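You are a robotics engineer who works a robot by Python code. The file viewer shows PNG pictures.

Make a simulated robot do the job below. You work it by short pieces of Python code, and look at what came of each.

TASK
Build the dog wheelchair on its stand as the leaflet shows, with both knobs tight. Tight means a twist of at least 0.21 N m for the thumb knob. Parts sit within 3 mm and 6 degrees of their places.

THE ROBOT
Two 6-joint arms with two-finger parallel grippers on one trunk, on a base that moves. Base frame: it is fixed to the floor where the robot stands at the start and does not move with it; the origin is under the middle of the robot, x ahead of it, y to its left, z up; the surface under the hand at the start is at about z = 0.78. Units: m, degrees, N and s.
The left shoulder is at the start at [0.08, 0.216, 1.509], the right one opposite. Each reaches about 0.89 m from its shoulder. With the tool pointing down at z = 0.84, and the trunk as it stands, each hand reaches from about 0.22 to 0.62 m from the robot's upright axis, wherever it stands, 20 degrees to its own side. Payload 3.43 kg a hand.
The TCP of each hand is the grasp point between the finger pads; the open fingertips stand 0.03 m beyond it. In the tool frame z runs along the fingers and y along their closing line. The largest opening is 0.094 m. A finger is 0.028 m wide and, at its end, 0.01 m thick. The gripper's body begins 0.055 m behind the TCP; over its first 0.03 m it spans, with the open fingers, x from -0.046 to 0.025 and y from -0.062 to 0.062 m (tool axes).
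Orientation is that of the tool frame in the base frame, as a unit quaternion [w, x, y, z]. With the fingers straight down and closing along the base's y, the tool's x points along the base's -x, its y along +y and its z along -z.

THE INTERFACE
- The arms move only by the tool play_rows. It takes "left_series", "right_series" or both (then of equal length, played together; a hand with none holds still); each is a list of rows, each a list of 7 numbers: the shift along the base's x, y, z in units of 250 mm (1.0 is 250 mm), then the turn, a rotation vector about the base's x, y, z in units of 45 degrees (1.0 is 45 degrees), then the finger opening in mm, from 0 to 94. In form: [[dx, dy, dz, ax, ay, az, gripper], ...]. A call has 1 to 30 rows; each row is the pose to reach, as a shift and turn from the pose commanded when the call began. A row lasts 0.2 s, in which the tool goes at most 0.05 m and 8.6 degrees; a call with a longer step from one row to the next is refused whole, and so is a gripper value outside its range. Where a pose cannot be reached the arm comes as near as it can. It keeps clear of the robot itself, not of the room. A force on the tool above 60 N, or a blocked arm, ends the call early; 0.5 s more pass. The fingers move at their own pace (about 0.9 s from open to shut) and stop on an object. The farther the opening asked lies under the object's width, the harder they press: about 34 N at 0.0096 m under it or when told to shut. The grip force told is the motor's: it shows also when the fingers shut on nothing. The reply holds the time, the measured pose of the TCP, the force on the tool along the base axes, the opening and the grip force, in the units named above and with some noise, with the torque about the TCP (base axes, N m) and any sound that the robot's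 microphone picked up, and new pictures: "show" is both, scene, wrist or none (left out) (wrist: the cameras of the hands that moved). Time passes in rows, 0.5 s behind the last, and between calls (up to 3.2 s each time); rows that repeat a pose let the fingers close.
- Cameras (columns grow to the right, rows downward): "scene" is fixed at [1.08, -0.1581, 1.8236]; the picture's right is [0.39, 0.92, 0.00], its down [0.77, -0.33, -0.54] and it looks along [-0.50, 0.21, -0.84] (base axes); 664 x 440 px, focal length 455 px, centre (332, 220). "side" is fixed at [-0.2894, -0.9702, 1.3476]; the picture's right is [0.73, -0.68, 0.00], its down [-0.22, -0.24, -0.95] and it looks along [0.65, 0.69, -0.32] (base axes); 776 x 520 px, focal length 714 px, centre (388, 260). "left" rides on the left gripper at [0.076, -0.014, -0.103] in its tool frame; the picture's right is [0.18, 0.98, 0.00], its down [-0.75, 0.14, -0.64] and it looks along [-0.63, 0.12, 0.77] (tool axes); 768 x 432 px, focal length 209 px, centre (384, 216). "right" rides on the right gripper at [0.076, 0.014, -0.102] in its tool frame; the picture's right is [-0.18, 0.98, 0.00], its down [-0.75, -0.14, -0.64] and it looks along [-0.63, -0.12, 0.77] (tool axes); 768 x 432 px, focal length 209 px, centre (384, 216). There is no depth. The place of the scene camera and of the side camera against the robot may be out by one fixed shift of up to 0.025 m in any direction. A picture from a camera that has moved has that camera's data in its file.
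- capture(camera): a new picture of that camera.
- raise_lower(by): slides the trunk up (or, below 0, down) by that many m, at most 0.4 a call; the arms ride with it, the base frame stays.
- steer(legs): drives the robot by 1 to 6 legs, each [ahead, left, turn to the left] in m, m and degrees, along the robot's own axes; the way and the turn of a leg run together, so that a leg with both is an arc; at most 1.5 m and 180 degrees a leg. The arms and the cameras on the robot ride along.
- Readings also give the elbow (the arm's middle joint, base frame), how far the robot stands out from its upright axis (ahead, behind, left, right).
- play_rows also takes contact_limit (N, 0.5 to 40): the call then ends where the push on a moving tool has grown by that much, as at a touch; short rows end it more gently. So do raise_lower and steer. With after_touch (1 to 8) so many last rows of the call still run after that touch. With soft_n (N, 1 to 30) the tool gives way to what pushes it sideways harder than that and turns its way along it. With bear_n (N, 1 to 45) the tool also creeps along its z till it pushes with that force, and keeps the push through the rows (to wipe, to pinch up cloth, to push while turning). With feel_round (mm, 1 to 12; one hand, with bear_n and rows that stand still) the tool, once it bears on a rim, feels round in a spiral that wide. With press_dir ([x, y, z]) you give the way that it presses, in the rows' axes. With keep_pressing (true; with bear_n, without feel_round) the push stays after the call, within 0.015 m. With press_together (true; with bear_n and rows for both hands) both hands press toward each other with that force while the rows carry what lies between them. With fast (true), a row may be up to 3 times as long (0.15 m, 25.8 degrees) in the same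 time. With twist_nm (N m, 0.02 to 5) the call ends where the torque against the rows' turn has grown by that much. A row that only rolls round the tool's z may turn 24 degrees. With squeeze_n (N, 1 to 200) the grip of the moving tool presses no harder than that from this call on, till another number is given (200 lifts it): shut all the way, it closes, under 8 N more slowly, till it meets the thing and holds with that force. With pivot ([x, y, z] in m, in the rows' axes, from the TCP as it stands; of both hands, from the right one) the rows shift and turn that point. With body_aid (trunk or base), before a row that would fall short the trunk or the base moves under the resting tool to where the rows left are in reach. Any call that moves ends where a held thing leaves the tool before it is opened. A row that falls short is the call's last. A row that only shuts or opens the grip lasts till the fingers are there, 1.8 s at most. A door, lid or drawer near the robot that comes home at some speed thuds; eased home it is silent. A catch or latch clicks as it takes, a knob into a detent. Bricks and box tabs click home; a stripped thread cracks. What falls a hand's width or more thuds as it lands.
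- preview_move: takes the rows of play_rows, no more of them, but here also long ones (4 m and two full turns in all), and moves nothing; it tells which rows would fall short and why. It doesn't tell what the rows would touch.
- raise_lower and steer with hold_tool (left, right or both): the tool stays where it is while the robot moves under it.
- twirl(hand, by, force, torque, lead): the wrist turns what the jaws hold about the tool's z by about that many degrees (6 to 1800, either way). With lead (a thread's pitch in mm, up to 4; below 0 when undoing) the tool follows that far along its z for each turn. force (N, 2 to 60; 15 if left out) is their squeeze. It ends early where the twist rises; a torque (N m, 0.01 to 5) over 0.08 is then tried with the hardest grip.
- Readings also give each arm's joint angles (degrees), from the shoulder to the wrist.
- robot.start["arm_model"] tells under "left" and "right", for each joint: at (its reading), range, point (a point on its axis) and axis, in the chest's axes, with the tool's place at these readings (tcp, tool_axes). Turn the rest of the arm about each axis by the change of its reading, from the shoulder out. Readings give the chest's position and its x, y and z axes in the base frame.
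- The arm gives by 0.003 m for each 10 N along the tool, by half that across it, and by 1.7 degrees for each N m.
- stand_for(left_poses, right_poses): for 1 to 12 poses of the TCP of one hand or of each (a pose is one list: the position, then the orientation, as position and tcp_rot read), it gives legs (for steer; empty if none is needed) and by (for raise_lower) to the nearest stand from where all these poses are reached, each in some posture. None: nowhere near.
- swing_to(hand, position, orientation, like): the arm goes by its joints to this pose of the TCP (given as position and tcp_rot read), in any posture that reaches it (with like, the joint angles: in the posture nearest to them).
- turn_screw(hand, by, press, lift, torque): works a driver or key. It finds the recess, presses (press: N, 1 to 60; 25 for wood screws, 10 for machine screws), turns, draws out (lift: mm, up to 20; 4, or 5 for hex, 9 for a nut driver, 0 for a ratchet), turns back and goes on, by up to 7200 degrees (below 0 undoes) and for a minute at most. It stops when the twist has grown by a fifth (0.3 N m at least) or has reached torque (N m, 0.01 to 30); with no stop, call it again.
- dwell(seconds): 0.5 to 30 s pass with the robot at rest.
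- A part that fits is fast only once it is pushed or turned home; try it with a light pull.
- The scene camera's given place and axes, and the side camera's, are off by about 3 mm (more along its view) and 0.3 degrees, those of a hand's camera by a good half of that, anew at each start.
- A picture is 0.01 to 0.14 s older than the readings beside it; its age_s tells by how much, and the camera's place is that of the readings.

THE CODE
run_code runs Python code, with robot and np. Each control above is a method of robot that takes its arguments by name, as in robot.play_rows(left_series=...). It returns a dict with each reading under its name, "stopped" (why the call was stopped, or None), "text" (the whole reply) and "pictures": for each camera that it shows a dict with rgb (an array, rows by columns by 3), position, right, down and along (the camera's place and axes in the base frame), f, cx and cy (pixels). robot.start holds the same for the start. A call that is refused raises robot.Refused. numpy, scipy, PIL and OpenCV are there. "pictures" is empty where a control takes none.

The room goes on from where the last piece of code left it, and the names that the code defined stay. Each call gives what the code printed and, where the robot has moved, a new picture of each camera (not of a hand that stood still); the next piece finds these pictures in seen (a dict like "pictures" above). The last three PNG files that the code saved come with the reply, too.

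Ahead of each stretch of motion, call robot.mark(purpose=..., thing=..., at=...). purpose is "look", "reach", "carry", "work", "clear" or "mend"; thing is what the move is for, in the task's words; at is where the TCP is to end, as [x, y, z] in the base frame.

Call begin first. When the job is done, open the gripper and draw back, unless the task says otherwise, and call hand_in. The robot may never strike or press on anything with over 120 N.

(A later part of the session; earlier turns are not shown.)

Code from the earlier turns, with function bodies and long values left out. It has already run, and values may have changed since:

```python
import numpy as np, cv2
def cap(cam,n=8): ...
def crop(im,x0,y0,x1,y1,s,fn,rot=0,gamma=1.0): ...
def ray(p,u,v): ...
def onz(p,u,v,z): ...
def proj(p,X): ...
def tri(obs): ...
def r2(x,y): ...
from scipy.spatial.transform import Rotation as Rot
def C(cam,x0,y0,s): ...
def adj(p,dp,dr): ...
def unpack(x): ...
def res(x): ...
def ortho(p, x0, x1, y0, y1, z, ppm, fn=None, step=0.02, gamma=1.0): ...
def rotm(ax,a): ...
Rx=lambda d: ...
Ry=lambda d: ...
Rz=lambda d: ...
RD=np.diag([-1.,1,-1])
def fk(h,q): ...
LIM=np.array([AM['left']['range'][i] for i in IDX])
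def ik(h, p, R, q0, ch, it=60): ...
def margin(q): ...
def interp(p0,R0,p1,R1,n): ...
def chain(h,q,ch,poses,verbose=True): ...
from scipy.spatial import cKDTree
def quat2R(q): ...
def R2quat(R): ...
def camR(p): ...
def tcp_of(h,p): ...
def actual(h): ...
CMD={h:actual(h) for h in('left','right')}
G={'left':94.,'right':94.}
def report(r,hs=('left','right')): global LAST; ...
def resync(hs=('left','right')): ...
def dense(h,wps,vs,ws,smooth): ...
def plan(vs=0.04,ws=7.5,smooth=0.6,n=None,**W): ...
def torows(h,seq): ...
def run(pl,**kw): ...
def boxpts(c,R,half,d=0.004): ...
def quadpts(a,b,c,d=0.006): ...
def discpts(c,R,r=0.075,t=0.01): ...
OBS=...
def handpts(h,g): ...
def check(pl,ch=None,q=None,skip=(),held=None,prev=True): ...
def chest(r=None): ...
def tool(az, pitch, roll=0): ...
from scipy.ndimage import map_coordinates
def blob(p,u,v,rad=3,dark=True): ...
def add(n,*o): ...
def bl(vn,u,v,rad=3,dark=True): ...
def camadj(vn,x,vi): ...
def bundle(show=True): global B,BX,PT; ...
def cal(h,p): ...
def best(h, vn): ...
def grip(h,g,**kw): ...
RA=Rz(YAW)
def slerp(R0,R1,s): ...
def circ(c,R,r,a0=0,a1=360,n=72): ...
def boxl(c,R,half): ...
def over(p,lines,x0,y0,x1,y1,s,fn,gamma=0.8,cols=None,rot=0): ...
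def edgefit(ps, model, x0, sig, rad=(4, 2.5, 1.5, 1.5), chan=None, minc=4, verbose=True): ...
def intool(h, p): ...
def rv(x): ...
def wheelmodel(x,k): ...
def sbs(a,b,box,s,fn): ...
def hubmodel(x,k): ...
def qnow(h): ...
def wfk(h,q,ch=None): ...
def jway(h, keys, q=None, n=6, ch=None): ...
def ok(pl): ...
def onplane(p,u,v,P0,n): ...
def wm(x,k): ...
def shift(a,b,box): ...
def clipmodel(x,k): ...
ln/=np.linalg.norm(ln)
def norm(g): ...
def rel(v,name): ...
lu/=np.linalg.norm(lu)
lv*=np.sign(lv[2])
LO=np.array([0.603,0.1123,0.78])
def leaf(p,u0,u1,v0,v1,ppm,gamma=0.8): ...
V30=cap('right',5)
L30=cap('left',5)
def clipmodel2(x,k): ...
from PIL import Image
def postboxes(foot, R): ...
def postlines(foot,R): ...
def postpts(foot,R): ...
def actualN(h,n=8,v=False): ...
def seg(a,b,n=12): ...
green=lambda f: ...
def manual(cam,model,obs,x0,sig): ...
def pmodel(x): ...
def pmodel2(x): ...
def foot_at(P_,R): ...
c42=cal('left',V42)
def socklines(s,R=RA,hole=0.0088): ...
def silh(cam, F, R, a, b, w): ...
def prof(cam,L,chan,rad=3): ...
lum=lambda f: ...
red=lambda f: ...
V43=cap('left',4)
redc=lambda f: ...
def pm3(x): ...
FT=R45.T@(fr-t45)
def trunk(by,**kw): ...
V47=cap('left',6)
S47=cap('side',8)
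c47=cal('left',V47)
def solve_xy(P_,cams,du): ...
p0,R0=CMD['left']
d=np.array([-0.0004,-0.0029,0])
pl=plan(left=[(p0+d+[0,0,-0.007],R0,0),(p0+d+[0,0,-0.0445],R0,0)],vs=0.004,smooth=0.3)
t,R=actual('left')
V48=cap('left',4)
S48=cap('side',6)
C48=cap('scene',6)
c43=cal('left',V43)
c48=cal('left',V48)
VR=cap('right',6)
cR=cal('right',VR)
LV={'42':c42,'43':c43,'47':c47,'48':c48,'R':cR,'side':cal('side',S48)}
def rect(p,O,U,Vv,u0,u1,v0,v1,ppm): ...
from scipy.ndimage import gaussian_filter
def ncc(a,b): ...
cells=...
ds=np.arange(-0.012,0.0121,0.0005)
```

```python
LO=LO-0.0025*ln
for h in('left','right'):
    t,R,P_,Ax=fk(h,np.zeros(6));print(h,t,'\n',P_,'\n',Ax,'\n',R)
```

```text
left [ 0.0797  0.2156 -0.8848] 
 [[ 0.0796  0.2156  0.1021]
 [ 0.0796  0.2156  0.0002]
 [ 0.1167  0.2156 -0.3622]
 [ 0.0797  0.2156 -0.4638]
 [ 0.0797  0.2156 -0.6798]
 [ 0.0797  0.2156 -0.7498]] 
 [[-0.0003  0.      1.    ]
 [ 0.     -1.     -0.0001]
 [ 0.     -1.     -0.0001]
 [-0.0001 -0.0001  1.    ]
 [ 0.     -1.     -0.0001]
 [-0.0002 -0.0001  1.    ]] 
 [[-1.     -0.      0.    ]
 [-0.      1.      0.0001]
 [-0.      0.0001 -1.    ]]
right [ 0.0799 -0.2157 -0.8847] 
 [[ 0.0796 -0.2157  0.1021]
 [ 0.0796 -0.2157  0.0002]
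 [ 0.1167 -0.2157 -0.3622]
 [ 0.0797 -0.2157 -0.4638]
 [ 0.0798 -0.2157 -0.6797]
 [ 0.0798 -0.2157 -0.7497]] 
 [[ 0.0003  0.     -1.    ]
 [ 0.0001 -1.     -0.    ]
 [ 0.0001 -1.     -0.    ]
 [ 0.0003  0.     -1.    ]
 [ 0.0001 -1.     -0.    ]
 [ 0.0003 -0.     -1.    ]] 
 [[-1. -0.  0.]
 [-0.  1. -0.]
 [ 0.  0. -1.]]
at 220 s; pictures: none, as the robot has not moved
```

```python
def aik(h,p,R,CH):
    # CH: N x 4 chests; returns N x 6 joint angles (wrist pitch below 0), nan where out of reach
    CH=np.atleast_2d(CH);sg=1 if h=='left' else -1;hd=np.radians(CH[:,3])
    w=np.array(p)-0.205*R[:,2]-CH[:,:3];c,s=np.cos(hd),np.sin(hd)
    x=c*w[:,0]+s*w[:,1]-0.0796;y=-s*w[:,0]+c*w[:,1]-sg*0.2156;z=w[:,2]
    az=np.arctan2(y,x);r=np.hypot(x,y);L1=np.hypot(.037,.3624);L2=np.hypot(.037,.3176);a1=np.arctan2(.037,.3624);a2=np.arctan2(.037,.3176)
    D=np.hypot(r,z)
    with np.errstate(invalid='ignore'):
        b=np.arccos((D*D-L1*L1-L2*L2)/(2*L1*L2))
    q3=b+a1+a2;q2=np.arctan2(r,-z)-np.arctan2(L2*np.sin(b),L1+L2*np.cos(b))-a1
    ok_=~np.isnan(b);ph=np.where(ok_,q2+q3,0)
    M=(Rot.from_euler('ZY',np.c_[az+hd,-ph]).inv()*Rot.from_matrix(R@RD.T)).as_euler('ZYZ')
    return np.degrees(np.c_[sg*az,q2,q3,sg*M[:,0],-M[:,1],sg*M[:,2]])
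print(aik('left',*actual('left'),chest()),qnow('left'));print(aik('right',*actual('right'),chest()),qnow('right'))
def amargin(q):
    m=np.minimum(q-LIM[:,0],LIM[:,1]-q);m[:,1]=np.minimum(m[:,1],q[:,1]+14);m[:,2]=np.minimum(m[:,2],q[:,2]-15);return np.nan_to_num(m.min(1),nan=-99)
gx,gy,gh=np.meshgrid(np.arange(-0.08,0.13,0.01),np.arange(0.1,0.45,0.01),np.arange(-35,21,5.),indexing='ij');BS=np.c_[gx.ravel(),gy.ravel(),gh.ravel()]
def mg(h,poses,zc):
    CH=np.c_[BS[:,:2],np.full(len(BS),zc),BS[:,2]];return np.min([amargin(aik(h,p,R,CH)) for p,R in poses],0)
ZS=[1.505,1.47,1.43,1.39,1.35,1.31]
RV=lambda a:tool(a,90,0)
res_={}
for pt in(45,55,65,75):
    res_['Rpick',pt]=[mg('right',[((0.445,-0.373,0.814),tool(-8.5,pt)),((0.43,-0.373,0.87),tool(-8.5,pt))],z) for z in ZS]
    res_['Rplace',pt]=[mg('right',[((0.47,0.021,1.016),tool(-3.3,pt)),((0.47,0.021,1.08),tool(-3.3,pt))],z) for z in ZS]
    res_['Lpick',pt]=[mg('left',[((0.425,0.546,0.814),tool(-3.3,pt)),((0.41,0.546,0.87),tool(-3.3,pt))],z) for z in ZS]
    res_['Lplace',pt]=[mg('left',[((0.48,0.191,1.016),tool(-3.3,pt)),((0.48,0.191,1.08),tool(-3.3,pt))],z) for z in ZS]
for pt in(70,80,90):
    res_['Spick',pt]=[mg('right',[((0.415,-0.17,0.811),tool(-2,pt)),((0.415,-0.17,0.86),tool(-2,pt))],z) for z in ZS]
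    res_['Splace',pt]=[mg('right',[((0.513,0.103,1.038),tool(-3.3,pt)),((0.513,0.103,1.078),tool(-3.3,pt))],z) for z in ZS]
res_['Kpick']=[mg('left',[((0.676,0.292,0.815),RV(0)),((0.71,0.371,0.815),RV(0)),((0.676,0.292,0.86),RV(0))],z) for z in ZS]
res_['Kturn']=[mg('left',[((0.469,0.192,1.078),RV(0)),((0.459,0.022,1.052),RV(0)),((0.459,0.022,1.078),RV(0))],z) for z in ZS]
for tl_ in(0,10,20):
    res_['Ypick',tl_]=[mg('left',[((0.447,0.407,0.812),Ry(tl_)@tool(0,90,-90))],z) for z in ZS]
    res_['Yplace',tl_]=[mg('left',[((0.67,0.094,1.10),Ry(tl_-90)@tool(0,90,-90))],z) for z in ZS]
res_={k:np.array(v) for k,v in res_.items()}
bz=lambda k:res_[k].max(0)
tot=lambda nm,pts_:np.max([np.minimum(bz((nm+'pick',p)),bz((nm+'place',p))) for p in pts_],0)
K=np.minimum(bz('Kpick'),bz('Kturn'))
for lab,sp in(('saddle vertical',[90]),('saddle 80',[80]),('saddle 70',[70])):
    sc_=np.min([tot('R',[45,55,65,75]),tot('L',[45,55,65,75]),tot('S',sp),K,tot('Y',[10,20])],0)
    print(lab)
    for i in np.argsort(-sc_)[:6]: print(BS[i],round(sc_[i],1),'R %.0f L %.0f S %.0f Kp %.0f Kt %.0f Y %.0f'%(tot('R',[45,55,65,75])[i],tot('L',[45,55,65,75])[i],tot('S',sp)[i],bz('Kpick')[i],bz('Kturn')[i],tot('Y',[10,20])[i]))
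```

```text
[[  4.3274 -10.7874  81.6891  87.3555 -97.6427  70.8559]] [  4.6 -11.   81.9  87.3 -97.9  70.8]
[[ 45.8885   0.1296 130.3816  14.5073 -98.9517 -19.471 ]] [ 46.2   0.  130.5  14.7 -98.9 -19.7]
code100:30: UserWarning: Gimbal lock detected. Setting third angle to zero since it is not possible to uniquely determine all angles.
  res_['Spick',pt]=[mg('right',[((0.415,-0.17,0.811),tool(-2,pt)),((0.415,-0.17,0.86),tool(-2,pt))],z) for z in ZS]
code100:31: UserWarning: Gimbal lock detected. Setting third angle to zero since it is not possible to uniquely determine all angles.
  res_['Splace',pt]=[mg('right',[((0.513,0.103,1.038),tool(-3.3,pt)),((0.513,0.103,1.078),tool(-3.3,pt))],z) for z in ZS]
code100:32: UserWarning: Gimbal lock detected. Setting third angle to zero since it is not possible to uniquely determine all angles.
  res_['Kpick']=[mg('left',[((0.676,0.292,0.815),RV(0)),((0.71,0.371,0.815),RV(0)),((0.676,0.292,0.86),RV(0))],z) for z in ZS]
code100:33: UserWarning: Gimbal lock detected. Setting third angle to zero since it is not possible to uniquely determine all angles.
  res_['Kturn']=[mg('left',[((0.469,0.192,1.078),RV(0)),((0.459,0.022,1.052),RV(0)),((0.459,0.022,1.078),RV(0))],z) for z in ZS]
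code100:35: UserWarning: Gimbal lock detected. Setting third angle to zero since it is not possible to uniquely determine all angles.
  res_['Ypick',tl_]=[mg('left',[((0.447,0.407,0.812),Ry(tl_)@tool(0,90,-90))],z) for z in ZS]
saddle vertical
[ -0.04   0.34 -20.  ] 0.6 R 18 L 1 S 9 Kp 3 Kt 1 Y 31
[ -0.04   0.33 -20.  ] 0.4 R 21 L 1 S 9 Kp 8 Kt 0 Y 30
[ -0.01   0.3  -10.  ] 0.2 R 15 L 1 S 1 Kp 6 Kt 0 Y 30
[ -0.02   0.32 -15.  ] 0.1 R 20 L 0 S 4 Kp 13 Kt 0 Y 30
[ -0.02   0.33 -15.  ] -0.1 R 20 L -0 S 4 Kp 10 Kt 1 Y 30
[ -0.04   0.32 -20.  ] -0.1 R 23 L 1 S 9 Kp 11 Kt -0 Y 30
saddle 80
[ -0.04   0.34 -20.  ] 0.6 R 18 L 1 S 15 Kp 3 Kt 1 Y 31
[ 0.01  0.3  -5.  ] 0.6 R 10 L 1 S 6 Kp 6 Kt 1 Y 31
[0.03 0.3  0.  ] 0.5 R 8 L 0 S 4 Kp 6 Kt 1 Y 31
[ -0.04   0.33 -20.  ] 0.4 R 21 L 1 S 15 Kp 8 Kt 0 Y 30
[0.05 0.29 5.  ] 0.4 R 2 L 0 S 3 Kp 9 Kt 1 Y 30
[0.03 0.29 0.  ] 0.4 R 8 L 1 S 4 Kp 10 Kt 0 Y 30
saddle 70
[ -0.04   0.34 -20.  ] 0.6 R 18 L 1 S 23 Kp 3 Kt 1 Y 31
[ 0.01  0.3  -5.  ] 0.6 R 10 L 1 S 16 Kp 6 Kt 1 Y 31
[0.03 0.3  0.  ] 0.5 R 8 L 0 S 12 Kp 6 Kt 1 Y 31
[ -0.04   0.33 -20.  ] 0.4 R 21 L 1 S 23 Kp 8 Kt 0 Y 30
[0.05 0.29 5.  ] 0.4 R 2 L 0 S 7 Kp 9 Kt 1 Y 30
[0.03 0.29 0.  ] 0.4 R 8 L 1 S 13 Kp 10 Kt 0 Y 30
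at 220 s; pictures: none, as the robot has not moved
```

```python
import warnings;warnings.filterwarnings('ignore')
gx,gy,gh=np.meshgrid(np.arange(-0.12,0.15,0.01),np.arange(0.0,0.62,0.01),np.arange(-40,21,5.),indexing='ij');BS=np.c_[gx.ravel(),gy.ravel(),gh.ravel()]
BS=BS[(np.hypot(BS[:,0]-0.39,BS[:,1]-0.66)>0.36)]
res_={}
for pt in(55,65,75):
    res_['Rpick',pt]=[mg('right',[((0.445,-0.373,0.814),tool(-8.5,pt)),((0.43,-0.373,0.87),tool(-8.5,pt))],z) for z in ZS]
    res_['Rplace',pt]=[mg('right',[((0.47,0.021,1.016),tool(-3.3,pt)),((0.47,0.021,1.08),tool(-3.3,pt))],z) for z in ZS]
    res_['Lpick',pt]=[mg('left',[((0.425,0.546,0.814),tool(-3.3,pt)),((0.41,0.546,0.87),tool(-3.3,pt))],z) for z in ZS]
    res_['Lplace',pt]=[mg('left',[((0.48,0.191,1.016),tool(-3.3,pt)),((0.48,0.191,1.08),tool(-3.3,pt))],z) for z in ZS]
for pt in(80,90):
    res_['Spick',pt]=[mg('right',[((0.415,-0.17,0.811),tool(-2,pt)),((0.415,-0.17,0.86),tool(-2,pt))],z) for z in ZS]
    res_['Splace',pt]=[mg('right',[((0.513,0.103,1.038),tool(-3.3,pt)),((0.513,0.103,1.078),tool(-3.3,pt))],z) for z in ZS]
def mgv(h,ps,zc):
    CH=np.c_[BS[:,:2],np.full(len(BS),zc),BS[:,2]];o=[]
    for p in ps:
        q=aik(h,p,RV(0),CH);q[:,5]=0;q[:,3]=0;o.append(amargin(q))
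    return np.min(o,0)
for h in('left','right'):
    for nm,p in(('k1',(0.676,0.292)),('k2',(0.71,0.371))): res_[h,nm]=[mgv(h,[(*p,0.815),(*p,0.85)],z) for z in ZS]
    for nm,p in(('r',(0.469,0.192)),('g',(0.459,0.022))): res_[h,nm]=[mgv(h,[(*p,1.052),(*p,1.078)],z) for z in ZS]
for tl_ in(10,20):
    res_['Ypick',tl_]=[mg('left',[((0.447,0.407,0.812),Ry(tl_)@tool(0,90,-90))],z) for z in ZS]
    res_['Yplace',tl_]=[mg('left',[((0.67,0.094,1.10),Ry(tl_-90)@tool(0,90,-90))],z) for z in ZS]
res_={k:np.array(v) for k,v in res_.items()}
tot0=lambda nm,pts_:np.max([np.minimum(res_[nm+'pick',p][0],res_[nm+'place',p][0]) for p in pts_],0)
print('B1, trunk up all the time')
sc_=np.min([tot0('R',[55,65,75]),tot0('L',[55,65,75]),tot0('S',[90])],0)
for i in np.argsort(-sc_)[:5]: print(BS[i],round(sc_[i],1))
print('B1, trunk free')
sc_=np.min([tot('R',[55,65,75]),tot('L',[55,65,75]),tot('S',[90])],0)
for i in np.argsort(-sc_)[:5]: print(BS[i],round(sc_[i],1))
print('B1 rails only, trunk up')
sc_=np.min([tot0('R',[55,65,75]),tot0('L',[55,65,75])],0)
for i in np.argsort(-sc_)[:5]: print(BS[i],round(sc_[i],1))
print('B2 left only')
K=np.min([bz(('left',n)) for n in('k1','k2','r','g')],0);sc_=np.minimum(K,tot('Y',[10,20]))
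for i in np.argsort(-sc_)[:5]: print(BS[i],round(sc_[i],1))
print('B2 left only with saddle')
sc_=np.min([K,tot('Y',[10,20]),tot('S',[90])],0)
for i in np.argsort(-sc_)[:5]: print(BS[i],round(sc_[i],1))
print('B2 two hands')
sc_=np.min([bz(('left','k2')),bz(('left','r')),bz(('right','k1')),bz(('right','g'))],0)
for i in np.argsort(-sc_)[:5]: print(BS[i],round(sc_[i],1))
```

```text
B1, trunk up all the time
[-0.1   0.06 -5.  ] 19.2
[-0.1   0.07 -5.  ] 18.3
[-0.09  0.05 -5.  ] 18.2
[-0.08  0.04 -5.  ] 17.3
[-0.09  0.06 -5.  ] 17.2
B1, trunk free
[-0.1   0.05 -5.  ] 20.5
[-0.1   0.01  0.  ] 20.3
[ -0.1   0.1 -10. ] 20.2
[-0.11  0.07 -5.  ] 20.1
[ -0.12   0.16 -10.  ] 20.1
B1 rails only, trunk up
[-0.09  0.08  0.  ] 22.3
[-0.09  0.09  0.  ] 22.0
[-0.08  0.06  0.  ] 21.7
[-0.08  0.1   0.  ] 21.7
[-0.08  0.07  0.  ] 21.7
B2 left only
[ -0.     0.47 -25.  ] 6.4
[  0.02   0.46 -20.  ] 6.4
[0.09 0.42 0.  ] 6.4
[  0.04   0.45 -15.  ] 6.4
[ 0.06  0.42 -5.  ] 6.3
B2 left only with saddle
[ -0.     0.47 -25.  ] 6.4
[  0.02   0.48 -25.  ] 6.1
[  0.01   0.47 -25.  ] 5.7
[  0.04   0.51 -30.  ] 5.6
[ -0.     0.46 -25.  ] 5.4
B2 two hands
[  0.06   0.51 -20.  ] 0.2
[  0.06   0.5  -20.  ] -0.3
[  0.04   0.49 -15.  ] -0.7
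[  0.06   0.49 -20.  ] -0.7
[  0.05   0.5  -15.  ] -0.9
at 220 s; pictures: none, as the robot has not moved
```

```python
ZS=[1.507,1.47,1.43,1.39,1.35,1.31]
res_={}
for pt in(70,80,90):
    res_['Rplace',pt]=[mg('right',[((0.482,0.021,1.013),tool(-3.3,pt)),((0.482,0.021,1.075),tool(-3.3,pt))],z) for z in ZS]
    res_['Lpick',pt]=[mg('left',[((0.437,0.546,0.812),tool(-3.3,pt)),((0.437,0.546,0.87),tool(-3.3,pt))],z) for z in ZS]
    res_['Lplace',pt]=[mg('left',[((0.492,0.191,1.013),tool(-3.3,pt)),((0.492,0.191,1.075),tool(-3.3,pt))],z) for z in ZS]
for pt in(90,):
    res_['Spick',pt]=[mg('right',[((0.415,-0.17,0.811),tool(-2,pt)),((0.415,-0.17,0.85),tool(-2,pt))],z) for z in ZS]
    res_['Splace',pt]=[mg('right',[((0.513,0.103,1.038),tool(-3.3,pt)),((0.513,0.103,1.075),tool(-3.3,pt))],z) for z in ZS]
h='left'
for nm,p in(('k1',(0.676,0.292)),('k2',(0.71,0.371))): res_[nm]=[mgv(h,[(*p,0.815),(*p,0.85)],z) for z in ZS]
for nm,p in(('r',(0.469,0.192)),('g',(0.459,0.022))): res_[nm]=[mgv(h,[(*p,1.052),(*p,1.075)],z) for z in ZS]
for tl_ in(10,20):
    res_['Ypick',tl_]=[mg('left',[((0.447,0.407,0.812),Ry(tl_)@tool(0,90,-90))],z) for z in ZS]
    res_['Yplace',tl_]=[mg('left',[((0.67,0.094,1.10),Ry(tl_-90)@tool(0,90,-90))],z) for z in ZS]
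res_={k:np.array(v) for k,v in res_.items()}
sc_=np.min([np.max([res_['Rplace',p][0] for p in(70,80,90)],0),tot0('L',[70,80,90]),tot('S',[90]),bz('k1'),bz('k2'),res_['r'][0],res_['g'][0],tot('Y',[10,20])],0)
for i in np.argsort(-sc_)[:8]: print(BS[i],round(sc_[i],1))
i=np.argmax(sc_)
for k,v in res_.items(): print(k,np.round(v[:,i]))
cs=cal('scene',C48)
print([onz(cs,u,v,0) for u,v in[(0,178),(240,112),(470,66),(600,46),(660,30)]])
print('table2',[onz(cs,u,v,0.78) for u,v in[(565,155),(660,125),(660,275)]])
```

```text
[ -0.01   0.37 -15.  ] 3.6
[ -0.04   0.4  -25.  ] 3.6
[ -0.04   0.42 -30.  ] 3.4
[ -0.02   0.41 -25.  ] 3.3
[ -0.05   0.41 -30.  ] 3.3
[ -0.    0.4 -20. ] 3.3
[ -0.03   0.4  -25.  ] 3.2
[ -0.04   0.39 -25.  ] 3.2
('Rplace', 70) [ 19.  12.   6.  -1.  -7. -13.]
('Lpick', 70) [-2. -3. -4. -4. -4. -3.]
('Lplace', 70) [ 17.  11.   5.  -1.  -6. -12.]
('Rplace', 80) [  9.   3.  -3.  -9. -15. -21.]
('Lpick', 80) [3. 2. 2. 2. 2. 3.]
('Lplace', 80) [ 11.   5.  -1.  -7. -12. -17.]
('Rplace', 90) [  2.  -4. -10. -16. -21. -27.]
('Lpick', 90) [ 8.  8.  7.  7.  2. -5.]
('Lplace', 90) [  5.  -0.  -6. -12. -17. -22.]
('Spick', 90) [-99.   5.  30.  23.  16.   9.]
('Splace', 90) [  4.  -2.  -8. -14. -19. -24.]
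k1 [-99. -99. -99. -99. -99.  12.]
k2 [-99. -99. -99. -99. -99.   8.]
r [  4.  -2.  -8. -14. -19. -24.]
g [10. 19. 12.  7.  2. -3.]
('Ypick', 10) [25. 22. 20. 13.  5. -2.]
('Yplace', 10) [-99.  -3.  -1.   8.  15.  22.]
('Ypick', 20) [30. 22. 14.  6. -1. -8.]
('Yplace', 20) [-8.  3. 12. 19. 25. 30.]
[array([-0.8865, -1.1374, -0.    ]), array([-0.8645,  0.1119,  0.    ]), array([-0.6972,  1.5114, -0.    ]), array([-0.5415,  2.3701,  0.    ]), array([-0.5199,  2.8421,  0.    ])]
table2 [array([0.5221, 0.8359, 0.78  ]), array([0.5384, 1.1889, 0.78  ]), array([0.9355, 0.7999, 0.78  ])]
at 220 s; pictures: none, as the robot has not moved
```

```python
gx,gy,gh=np.meshgrid(np.arange(-0.08,0.06,0.005),np.arange(0.33,0.46,0.005),np.arange(-30,-4,2.5),indexing='ij');BS=np.c_[gx.ravel(),gy.ravel(),gh.ravel()]
m_={'k':np.minimum(mgv('left',[(0.676,0.292,0.815),(0.71,0.371,0.815)],1.30),mgv('left',[(0.676,0.292,0.85),(0.71,0.371,0.85)],1.30))/3,
 'r':mgv('left',[(0.469,0.192,1.072)],1.507),'g':mgv('left',[(0.459,0.022,1.05)],1.48)/3,
 'Sp':mg('right',[((0.513,0.103,1.072),tool(-3.3,90))],1.507),'Sk':mg('right',[((0.415,-0.17,0.811),tool(-2,90))],1.33)/3,
 'Lk':mg('left',[((0.437,0.546,0.812),tool(-3.3,87)),((0.437,0.546,0.87),tool(-3.3,87))],1.507),'Lp':mg('left',[((0.492,0.191,1.075),tool(-3.3,87))],1.507)}
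sc_=np.min(list(m_.values()),0)
for i in np.argsort(-sc_)[:8]: print(BS[i],{k:round(v[i],1) for k,v in m_.items()})
rfoot=np.array([0.4692,0.1925,0.853]);gfoot=np.array([0.4594,0.0226,0.853]);OBS['gpost']=postpts(gfoot,RA);OBS['rpost']=postpts(rfoot,RA)
RRG=tool(-8.5,75)
hR=np.array([0.4325,-0.3715,0.7925]);dR=Rz(-8.5)[:,0]
rgR=hR+0.018*dR;rgR[2]=0.8140
resync()
p0,R0=CMD['left'];G['left']=40
RLc=tool(14,86);lpk=np.array([0.53,0.47,0.93])
W=jway('left',[(p0+[0,0.035,0.02],Rx(5)@R0,40),(lpk,RLc,50)],n=5)
pl=plan(left=[(p0+[0,0.035,0.02],Rx(5)@R0,40,0.6)]+W,right=[(rgR-0.10*RRG[:,2]+[0.01,0.01,0.06],RRG,50),(rgR-0.055*RRG[:,2],RRG,50,0.5)])
G['left']=0
check(pl)
```

```text
[ -0.015   0.385 -17.5  ] {'k': np.float64(4.7), 'r': np.float64(4.6), 'g': np.float64(4.6), 'Sp': np.float64(5.8), 'Sk': np.float64(7.1), 'Lk': np.float64(6.4), 'Lp': np.float64(7.3)}
[ -0.03   0.41 -25.  ] {'k': np.float64(6.4), 'r': np.float64(4.5), 'g': np.float64(4.5), 'Sp': np.float64(12.0), 'Sk': np.float64(9.1), 'Lk': np.float64(5.3), 'Lp': np.float64(7.1)}
[ -0.035   0.405 -25.   ] {'k': np.float64(5.5), 'r': np.float64(4.4), 'g': np.float64(5.1), 'Sp': np.float64(12.7), 'Sk': np.float64(8.9), 'Lk': np.float64(6.0), 'Lp': np.float64(7.1)}
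[ -0.04   0.4  -25.  ] {'k': np.float64(4.4), 'r': np.float64(4.4), 'g': np.float64(5.6), 'Sp': np.float64(13.4), 'Sk': np.float64(8.7), 'Lk': np.float64(6.8), 'Lp': np.float64(7.1)}
[ -0.025   0.4   -22.5  ] {'k': np.float64(6.1), 'r': np.float64(4.4), 'g': np.float64(5.0), 'Sp': np.float64(9.7), 'Sk': np.float64(8.9), 'Lk': np.float64(5.6), 'Lp': np.float64(7.0)}
[ -0.02    0.405 -22.5  ] {'k': np.float64(6.8), 'r': np.float64(4.4), 'g': np.float64(4.4), 'Sp': np.float64(9.1), 'Sk': np.float64(8.8), 'Lk': np.float64(4.9), 'Lp': np.float64(7.0)}
[ -0.03    0.395 -22.5  ] {'k': np.float64(5.1), 'r': np.float64(4.4), 'g': np.float64(5.6), 'Sp': np.float64(10.3), 'Sk': np.float64(9.0), 'Lk': np.float64(6.3), 'Lp': np.float64(7.0)}
[ -0.015   0.395 -20.   ] {'k': np.float64(6.6), 'r': np.float64(4.3), 'g': np.float64(5.0), 'Sp': np.float64(7.1), 'Sk': np.float64(7.8), 'Lk': np.float64(5.2), 'Lp': np.float64(7.0)}
  key 0 [  12.  -12.   90.   82. -104.   77.]
  key 1 [ 14. -10. 105.  -0. -92.   0.]
left 19 rows; margin 11 (row 2, joint 4) err 0.0000 end q [ 14 -10 105   0 -92   0] near(mm,row): {('hand', 'rpost'): (12, 0), ('hand', 'wheelL'): (14, 5)}
right 19 rows; margin 16 (row 0, joint 4) err 0.0000 end q [ 65   3  80  13 -75 -59] near(mm,row): {('hand', 'railR'): (33, 18)}
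every row is in reach
at 220 s; pictures: scene, side
```

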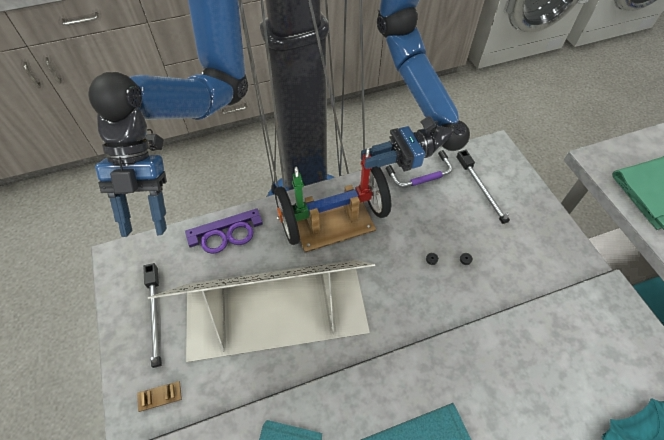

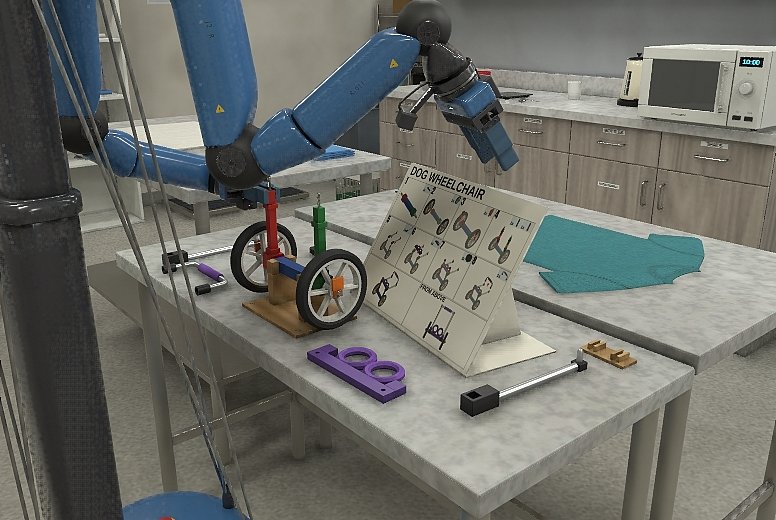

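```python
STAND=np.array([-0.018,0.392,-20.0])
G['left']=40
RLc=tool(16.7,86);lpk=np.array([0.526,0.481,0.92])
a=(p0+[0,0.035,0.025],Rx(6)@R0,40);b=(p0+[0.02,0.095,0.03],slerp(R0,RLc,0.3),44)
W=jway('left',[b,(lpk,RLc,50)],n=4)
pl=plan(left=[a+(0.6,),b]+W,right=[(rgR-0.10*RRG[:,2]+[0.01,0.01,0.06],RRG,50),(rgR-0.055*RRG[:,2],RRG,50,0.5)])
G['left']=0
check(pl,prev=False)
T_=cKDTree(OBS['wheelL']);dm=[round(T_.query(handpts('left',g)@R.T+p)[0].min()*1000) for p,R,g in pl['left']];print(dm)
if ok(pl) and min(dm)>=25:
    robot.mark(purpose='clear',thing='red post',at=[float(v) for v in a[0]])
    r=grip('left',40)
    robot.mark(purpose='reach',thing='right rail',at=[float(v) for v in rgR])
    r=run(pl)
    V49=cap('right',6);c49=cal('right',V49)
    Image.fromarray(V49['rgb']).resize((1536,864),Image.LANCZOS).save('r.png')
```

```text
key 0 [  15.   -5.   98.   62. -120.   64.]
  key 1 [ 16. -10. 104.  -0. -90.   1.]
left 19 rows; margin -4 (row 6, joint 4) err 0.0000 end q [ 16 -10 104   0 -90   1] near(mm,row): {('hand', 'rpost'): (12, 0)}
right 19 rows; margin 16 (row 0, joint 4) err 0.0000 end q [ 65   3  80  13 -75 -59] near(mm,row): {('hand', 'railR'): (33, 18)}
[39, 60, 71, 71, 71, 75, 78, 77, 75, 75, 80, 92, 107, 125, 142, 160, 169, 178, 181]
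left hand would fall short: row 6, 7, 8 (row 6: joint 5 at its end (1 is at the shoulder); short by 0.008 m and 4.0 degrees; another posture of the arm reaches the last pose; with body_aid the robot looks for a place from which the rows are in reach)
at 220 s; pictures: scene, side
```

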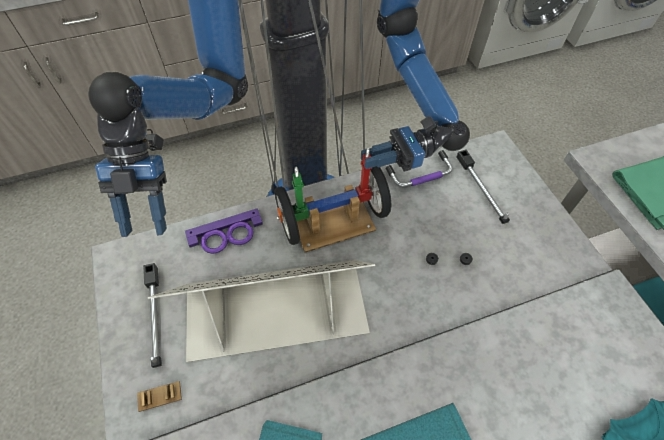

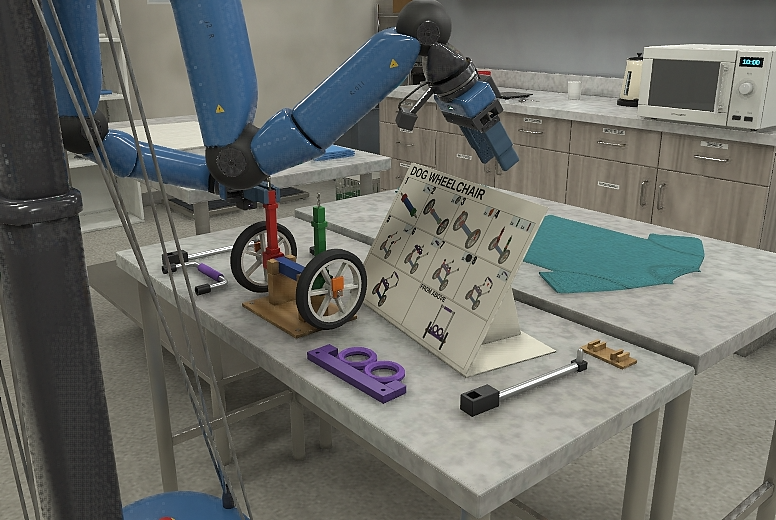

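```python
G['left']=40
a=(p0+[0.002,0.04,0.042],Rx(6)@R0,40)
W=jway('left',[a,(lpk,RLc,50)],n=5)
pl=plan(left=[a+(0.6,)]+W,right=[(rgR-0.10*RRG[:,2]+[0.01,0.01,0.06],RRG,50),(rgR-0.055*RRG[:,2],RRG,50,0.5)])
G['left']=0
check(pl,prev=False)
dm=[round(T_.query(handpts('left',g)@R.T+p)[0].min()*1000) for p,R,g in pl['left']];print(dm)
if ok(pl) and min(dm)>=25:
    robot.mark(purpose='clear',thing='red post',at=[float(v) for v in a[0]])
    r=grip('left',40)
    robot.mark(purpose='reach',thing='right rail',at=[float(v) for v in rgR])
    r=run(pl)
    V49=cap('right',6);c49=cal('right',V49)
    Image.fromarray(V49['rgb']).resize((1536,864),Image.LANCZOS).save('r.png')
```

```text
key 0 [  13.  -13.   96.   82. -106.   81.]
  key 1 [ 16. -10. 104.  -0. -90.   1.]
left 20 rows; margin 10 (row 3, joint 4) err 0.0000 end q [ 16 -10 104   0 -90   1] near(mm,row): {('hand', 'rpost'): (12, 0), ('hand', 'wheelL'): (28, 6)}
right 20 rows; margin 16 (row 0, joint 4) err 0.0000 end q [ 65   3  80  13 -75 -59] near(mm,row): {('hand', 'railR'): (33, 19)}
[38, 59, 80, 78, 59, 40, 28, 31, 36, 42, 52, 65, 81, 99, 118, 138, 155, 166, 177, 181]
every row is in reach
stopped: None | t 221.3 | base [0.1474, 0.1821, 0.1] chest z 1.5026
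 left: at [0.4718 0.2117 1.0007] cmd-act mm [-0.8  0.4  0. ] deg [-0.   0.1 -0.5] F [0.3, 0.4, -0.7] T [0.0, -0.04, 0.01] w 0.04 gf 0.1 q [  5 -11   0  82  87 -97  71]
  > left joints allow a turn about the tool's z of: [240.0, -100.0]
  > heard: pop
stopped: None | t 225.9 | base [0.1474, 0.1821, 0.1] chest z 1.5026
 left: at [0.5236 0.4813 0.9205] cmd-act mm [ 2.4 -0.3 -0.5] deg [0.6 0.4 0.2] F [-0.4, -0.5, 0.2] T [-0.03, -0.01, -0.03] w 0.0501 gf 0.0 q [ 16 -10   0 104   1 -90   0]
 right: at [ 0.4357 -0.3734  0.8665] cmd-act mm [0.5 1.4 0.6] deg [-0.2 -0.  -0.2] F [0.3, -0.2, -0.6] T [0.04, 0.03, 0.02] w 0.0498 gf 0.1 q [ 65   3   0  80  13 -75 -59]
  > left joints allow a turn about the tool's z of: [170.0, -170.0]
  > right joints allow a turn about the tool's z of: [230.0, -110.0]
at 226 s; pictures: scene, right, left, side, r.png
```

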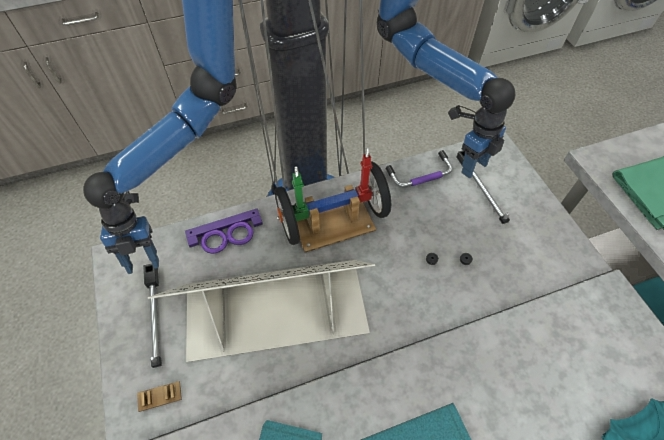

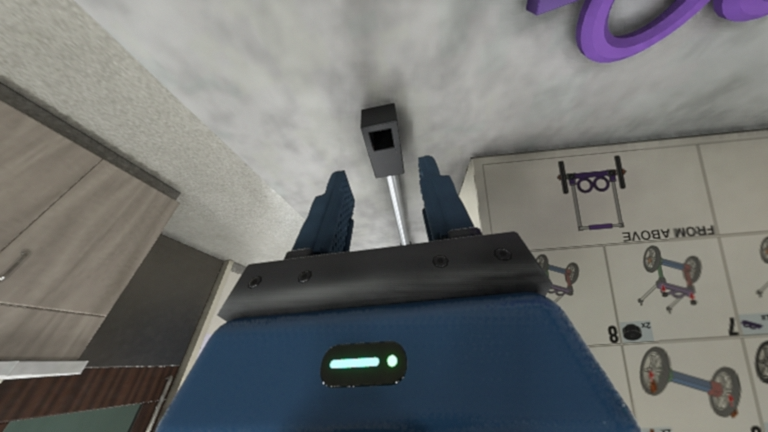

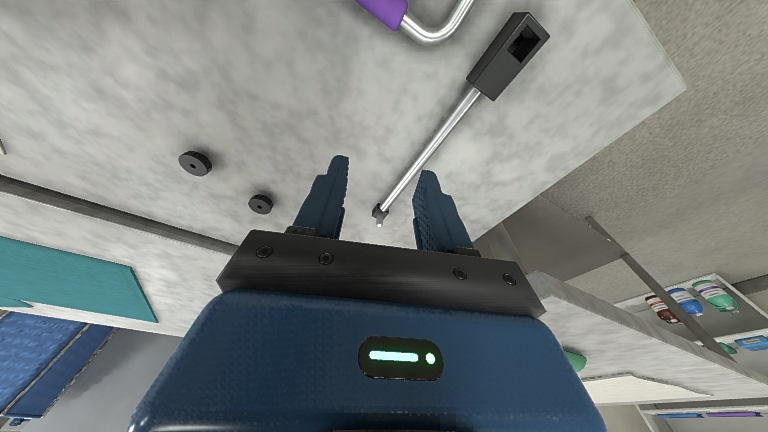

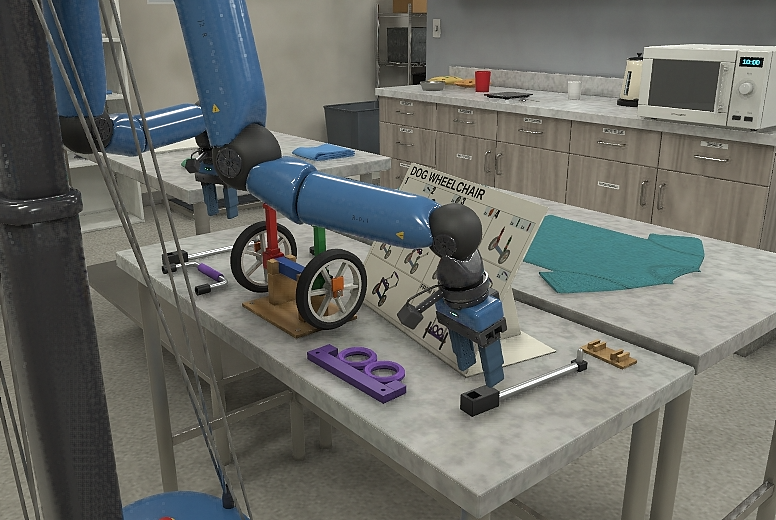

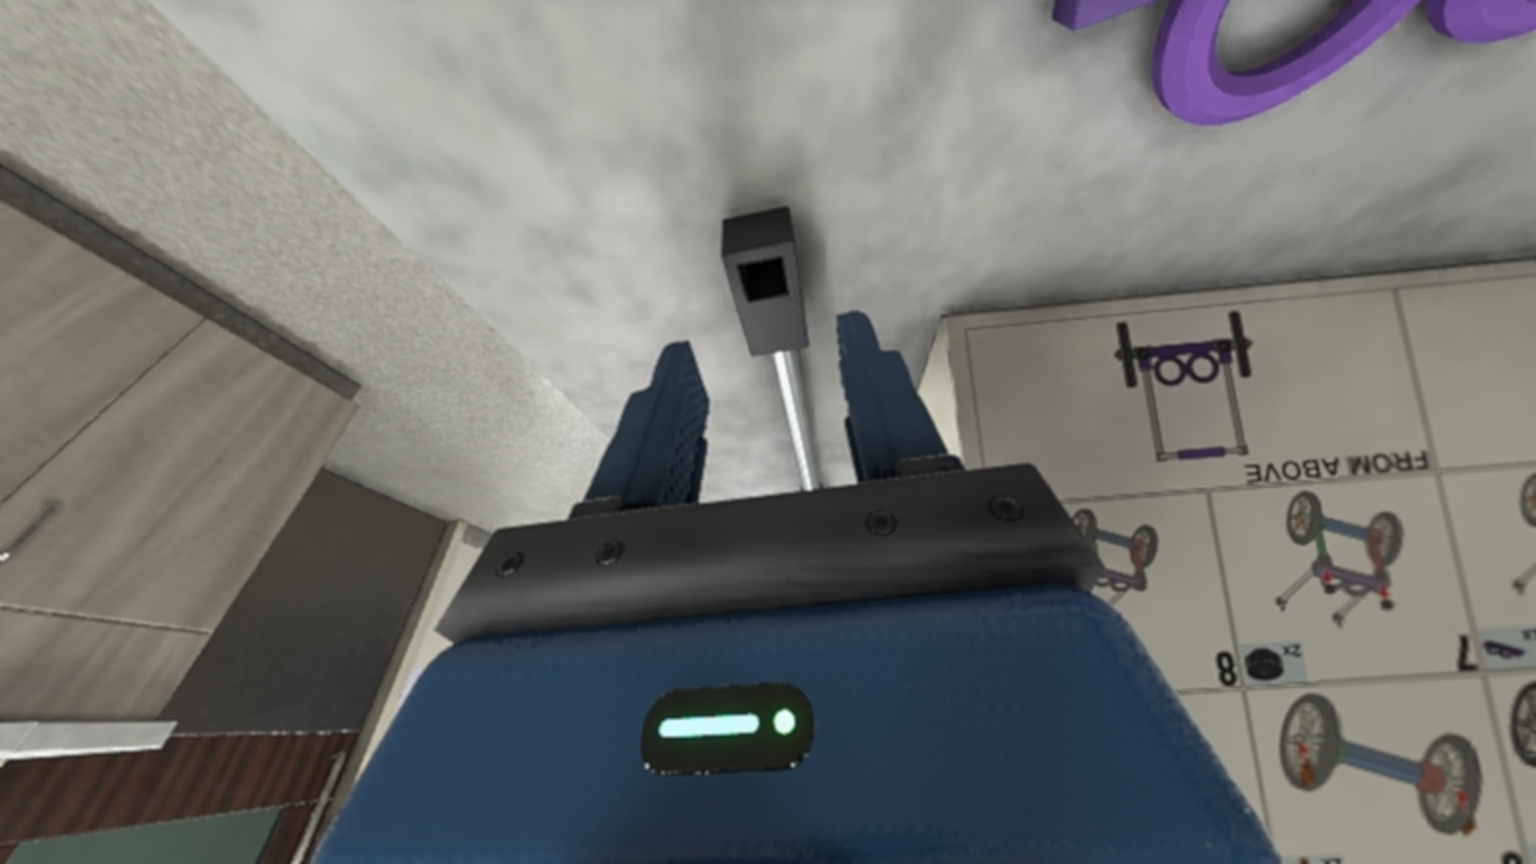

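```python
S49=cap('side',10);C49=cap('scene',10)
sbs(S48,S49,(225,185,305,295),9,'s.png')
sbs(C48,C49,(340,140,400,225),11,'c.png')
for nm,a_,b_,box in[('red collar low side',S48,S49,(263,243,286,258)),('red socket side',S48,S49,(260,254,275,270)),('red collar up side',S48,S49,(262,203,280,211)),('clipR side',S48,S49,(249,237,262,253)),('clipG side',S48,S49,(328,273,346,298)),('red post scene',C48,C49,(358,160,374,190)),('red sock scene',C48,C49,(356,190,370,202)),('green post scene',C48,C49,(290,165,308,200)),('wheelL scene',C48,C49,(372,195,394,220)),('wheelR',C48,C49,(272,185,298,246))]:
    print(nm,shift(a_,b_,box))
ss=cal('side',S49)
over(ss,postlines(rfoot,RA)+postlines(gfoot,RA),245,185,340,275,12,'g.png')
print(robot.capture(camera='side')['text'][:1500])
```

```text
red collar low side [0.01 0.02]
red socket side [0.02 0.03]
red collar up side [-0.09  0.53]
clipR side [0.01 0.01]
clipG side [0.   0.02]
red post scene [-0.07  0.01]
red sock scene [-0.04  0.01]
green post scene [-0.05 -0.05]
wheelL scene [0.01 0.03]
wheelR [0.   0.01]
taken
at 226 s; pictures: s.png, c.png, g.png
```

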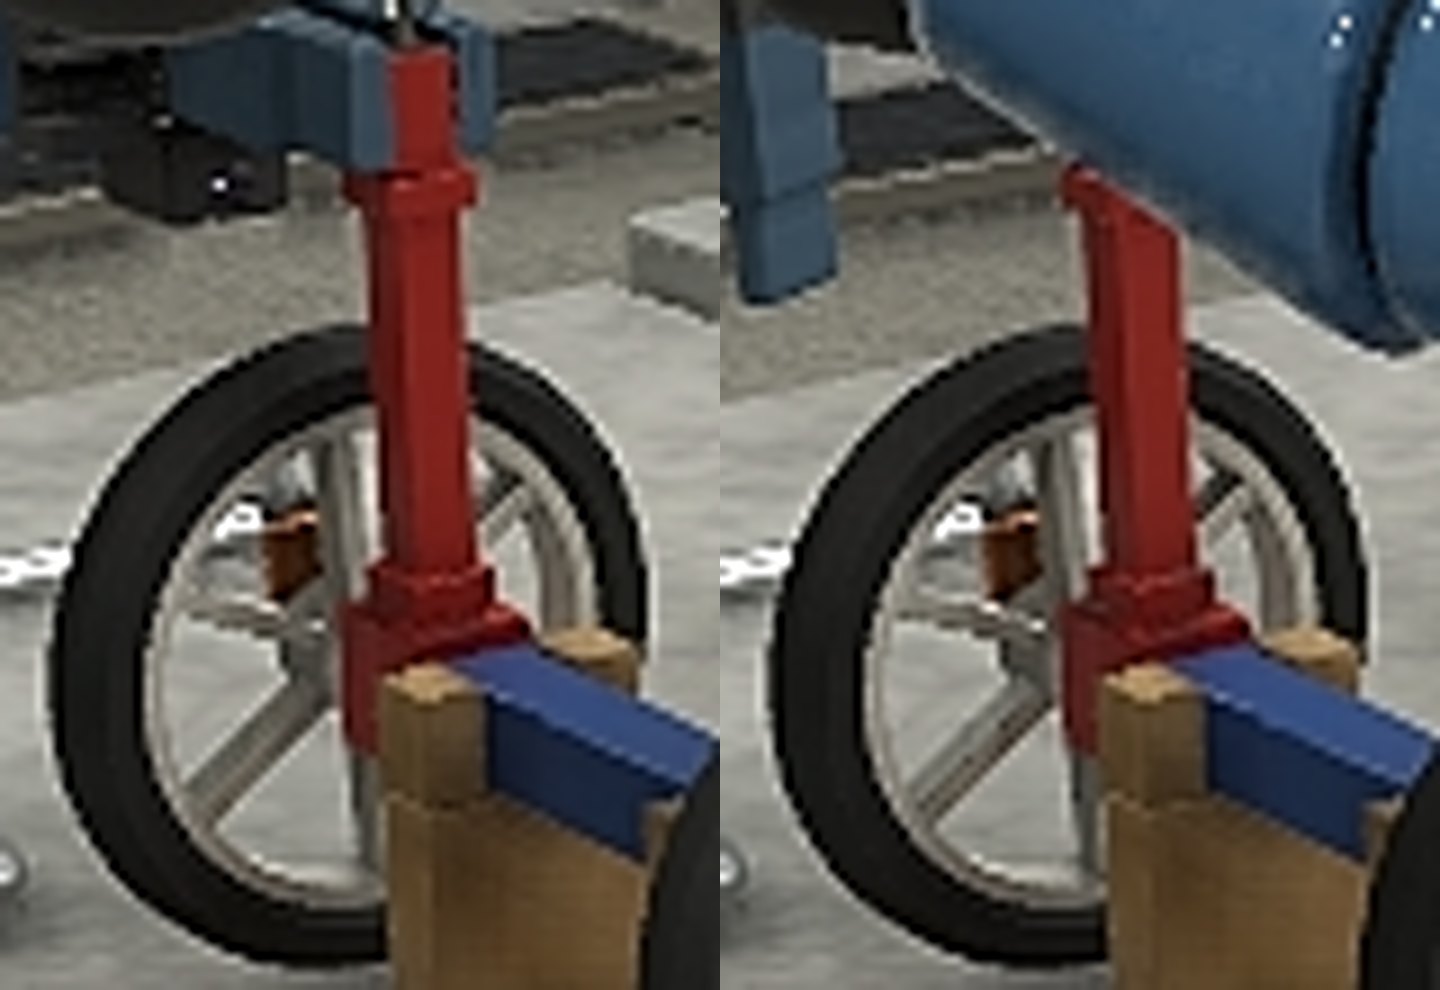

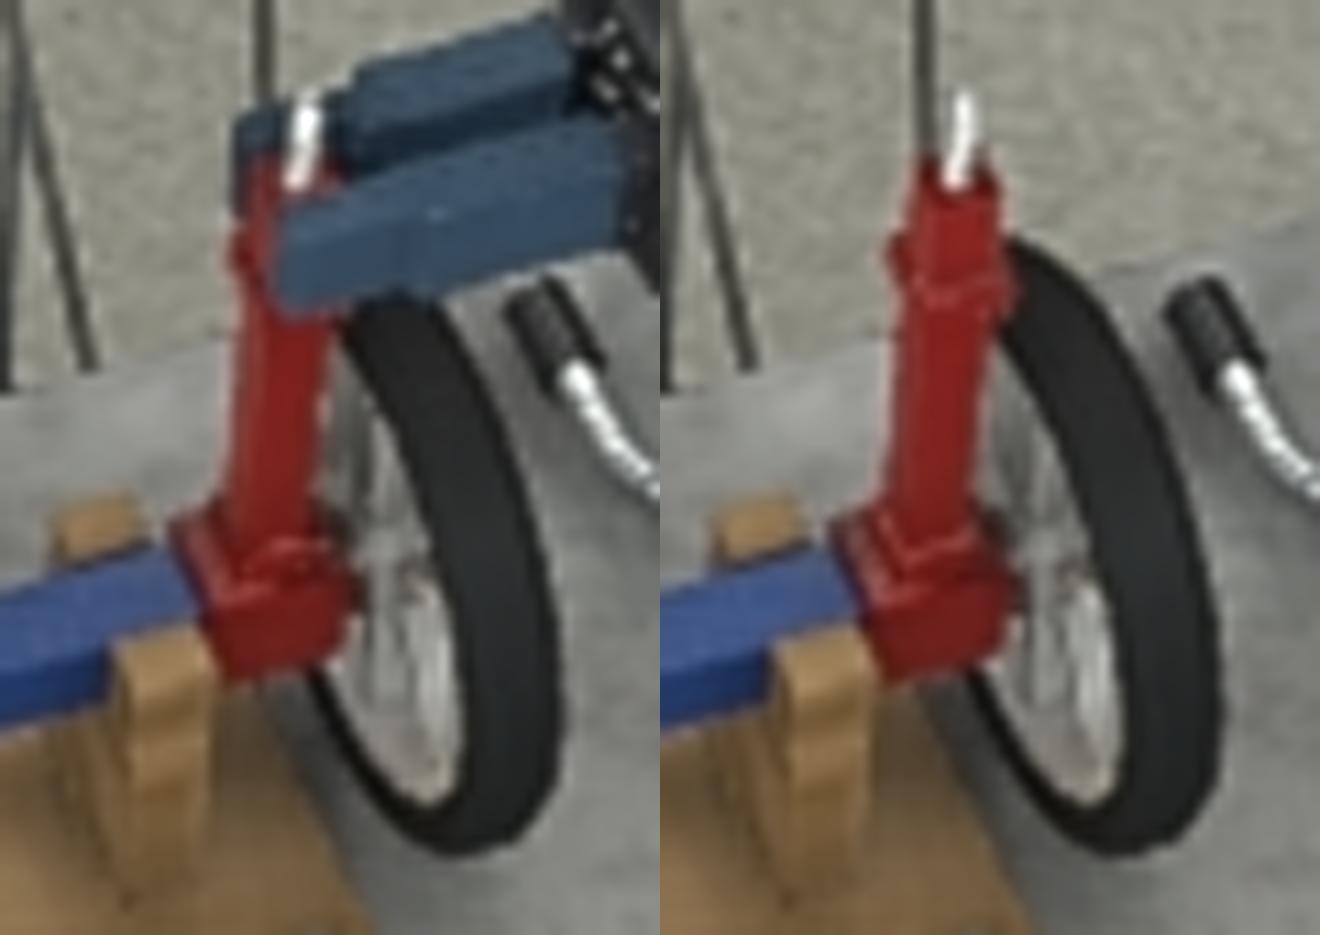

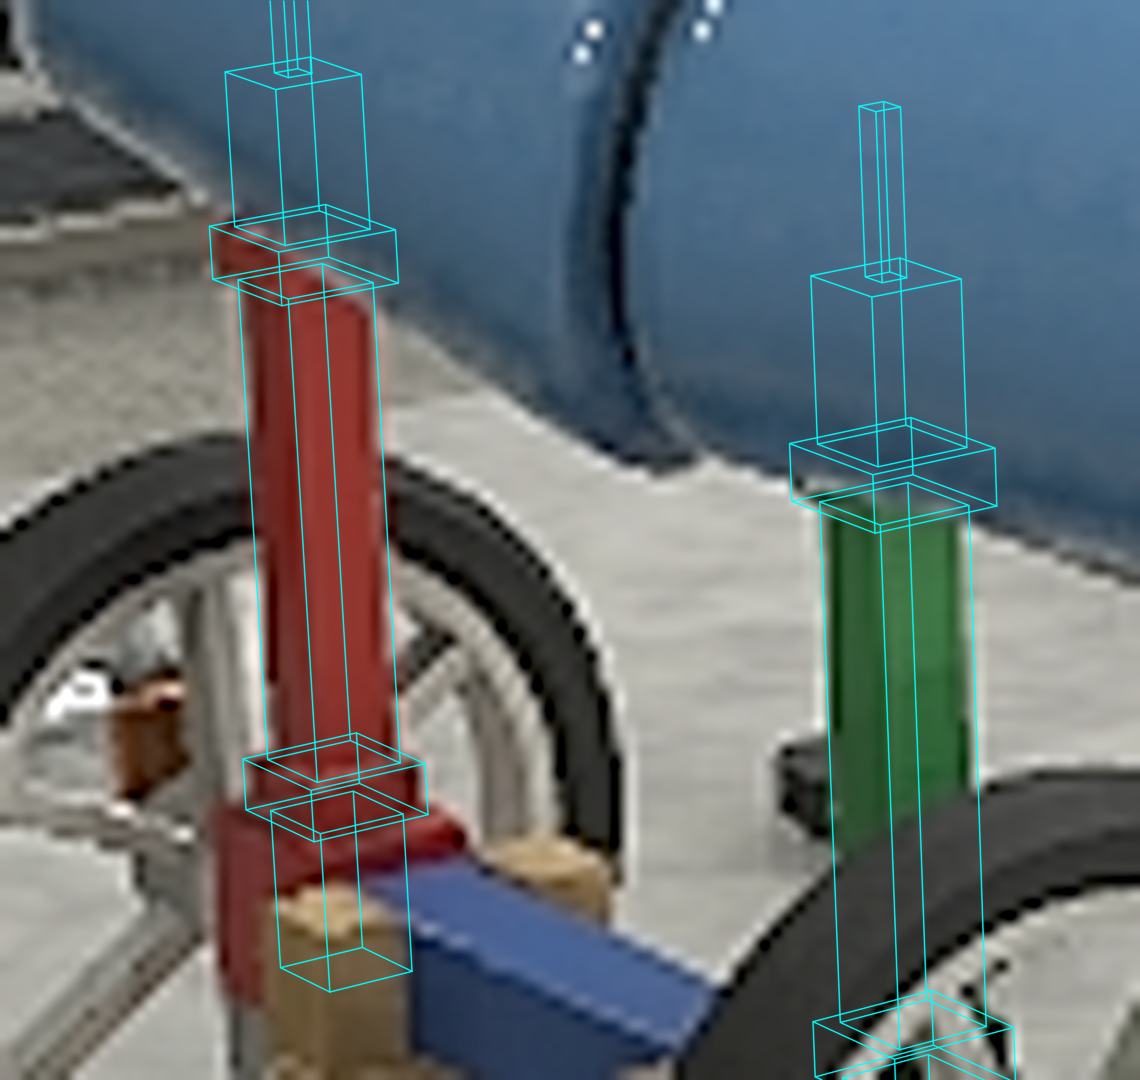

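```python
s48=cal('side',S48)
im=[]
for F_,nm in((rfoot,'r'),(gfoot,'g')):
    u,v=proj(s48,F_+[0,0,0.14]);u=int(u);v=int(v)
    over(s48,postlines(F_,RA),u-14,v-28,u+14,v+22,20,f'{nm}.png');im.append(np.array(Image.open(f'{nm}.png')))
    crop(S48,u-14,v-28,u+14,v+22,20,f'{nm}.png',gamma=0.8);im.append(np.array(Image.open(f'{nm}.png')))
Image.fromarray(np.hstack(im)).save('s.png')
im=[]
c49s=cal('scene',C49)
for F_,nm in((rfoot,'r'),(gfoot,'g')):
    u,v=proj(c49s,F_+[0,0,0.10]);u=int(u);v=int(v)
    over(c49s,postlines(F_,RA),u-12,v-28,u+12,v+32,18,f'{nm}.png');im.append(np.array(Image.open(f'{nm}.png')))
    crop(C49,u-12,v-28,u+12,v+32,18,f'{nm}.png',gamma=0.8);im.append(np.array(Image.open(f'{nm}.png')))
Image.fromarray(np.hstack(im)).save('c.png')
over(c48,postlines(gfoot,RA),350,75,420,200,10,'g.png')
```

```text
at 226 s; pictures: r.png, c.png, g.png
```

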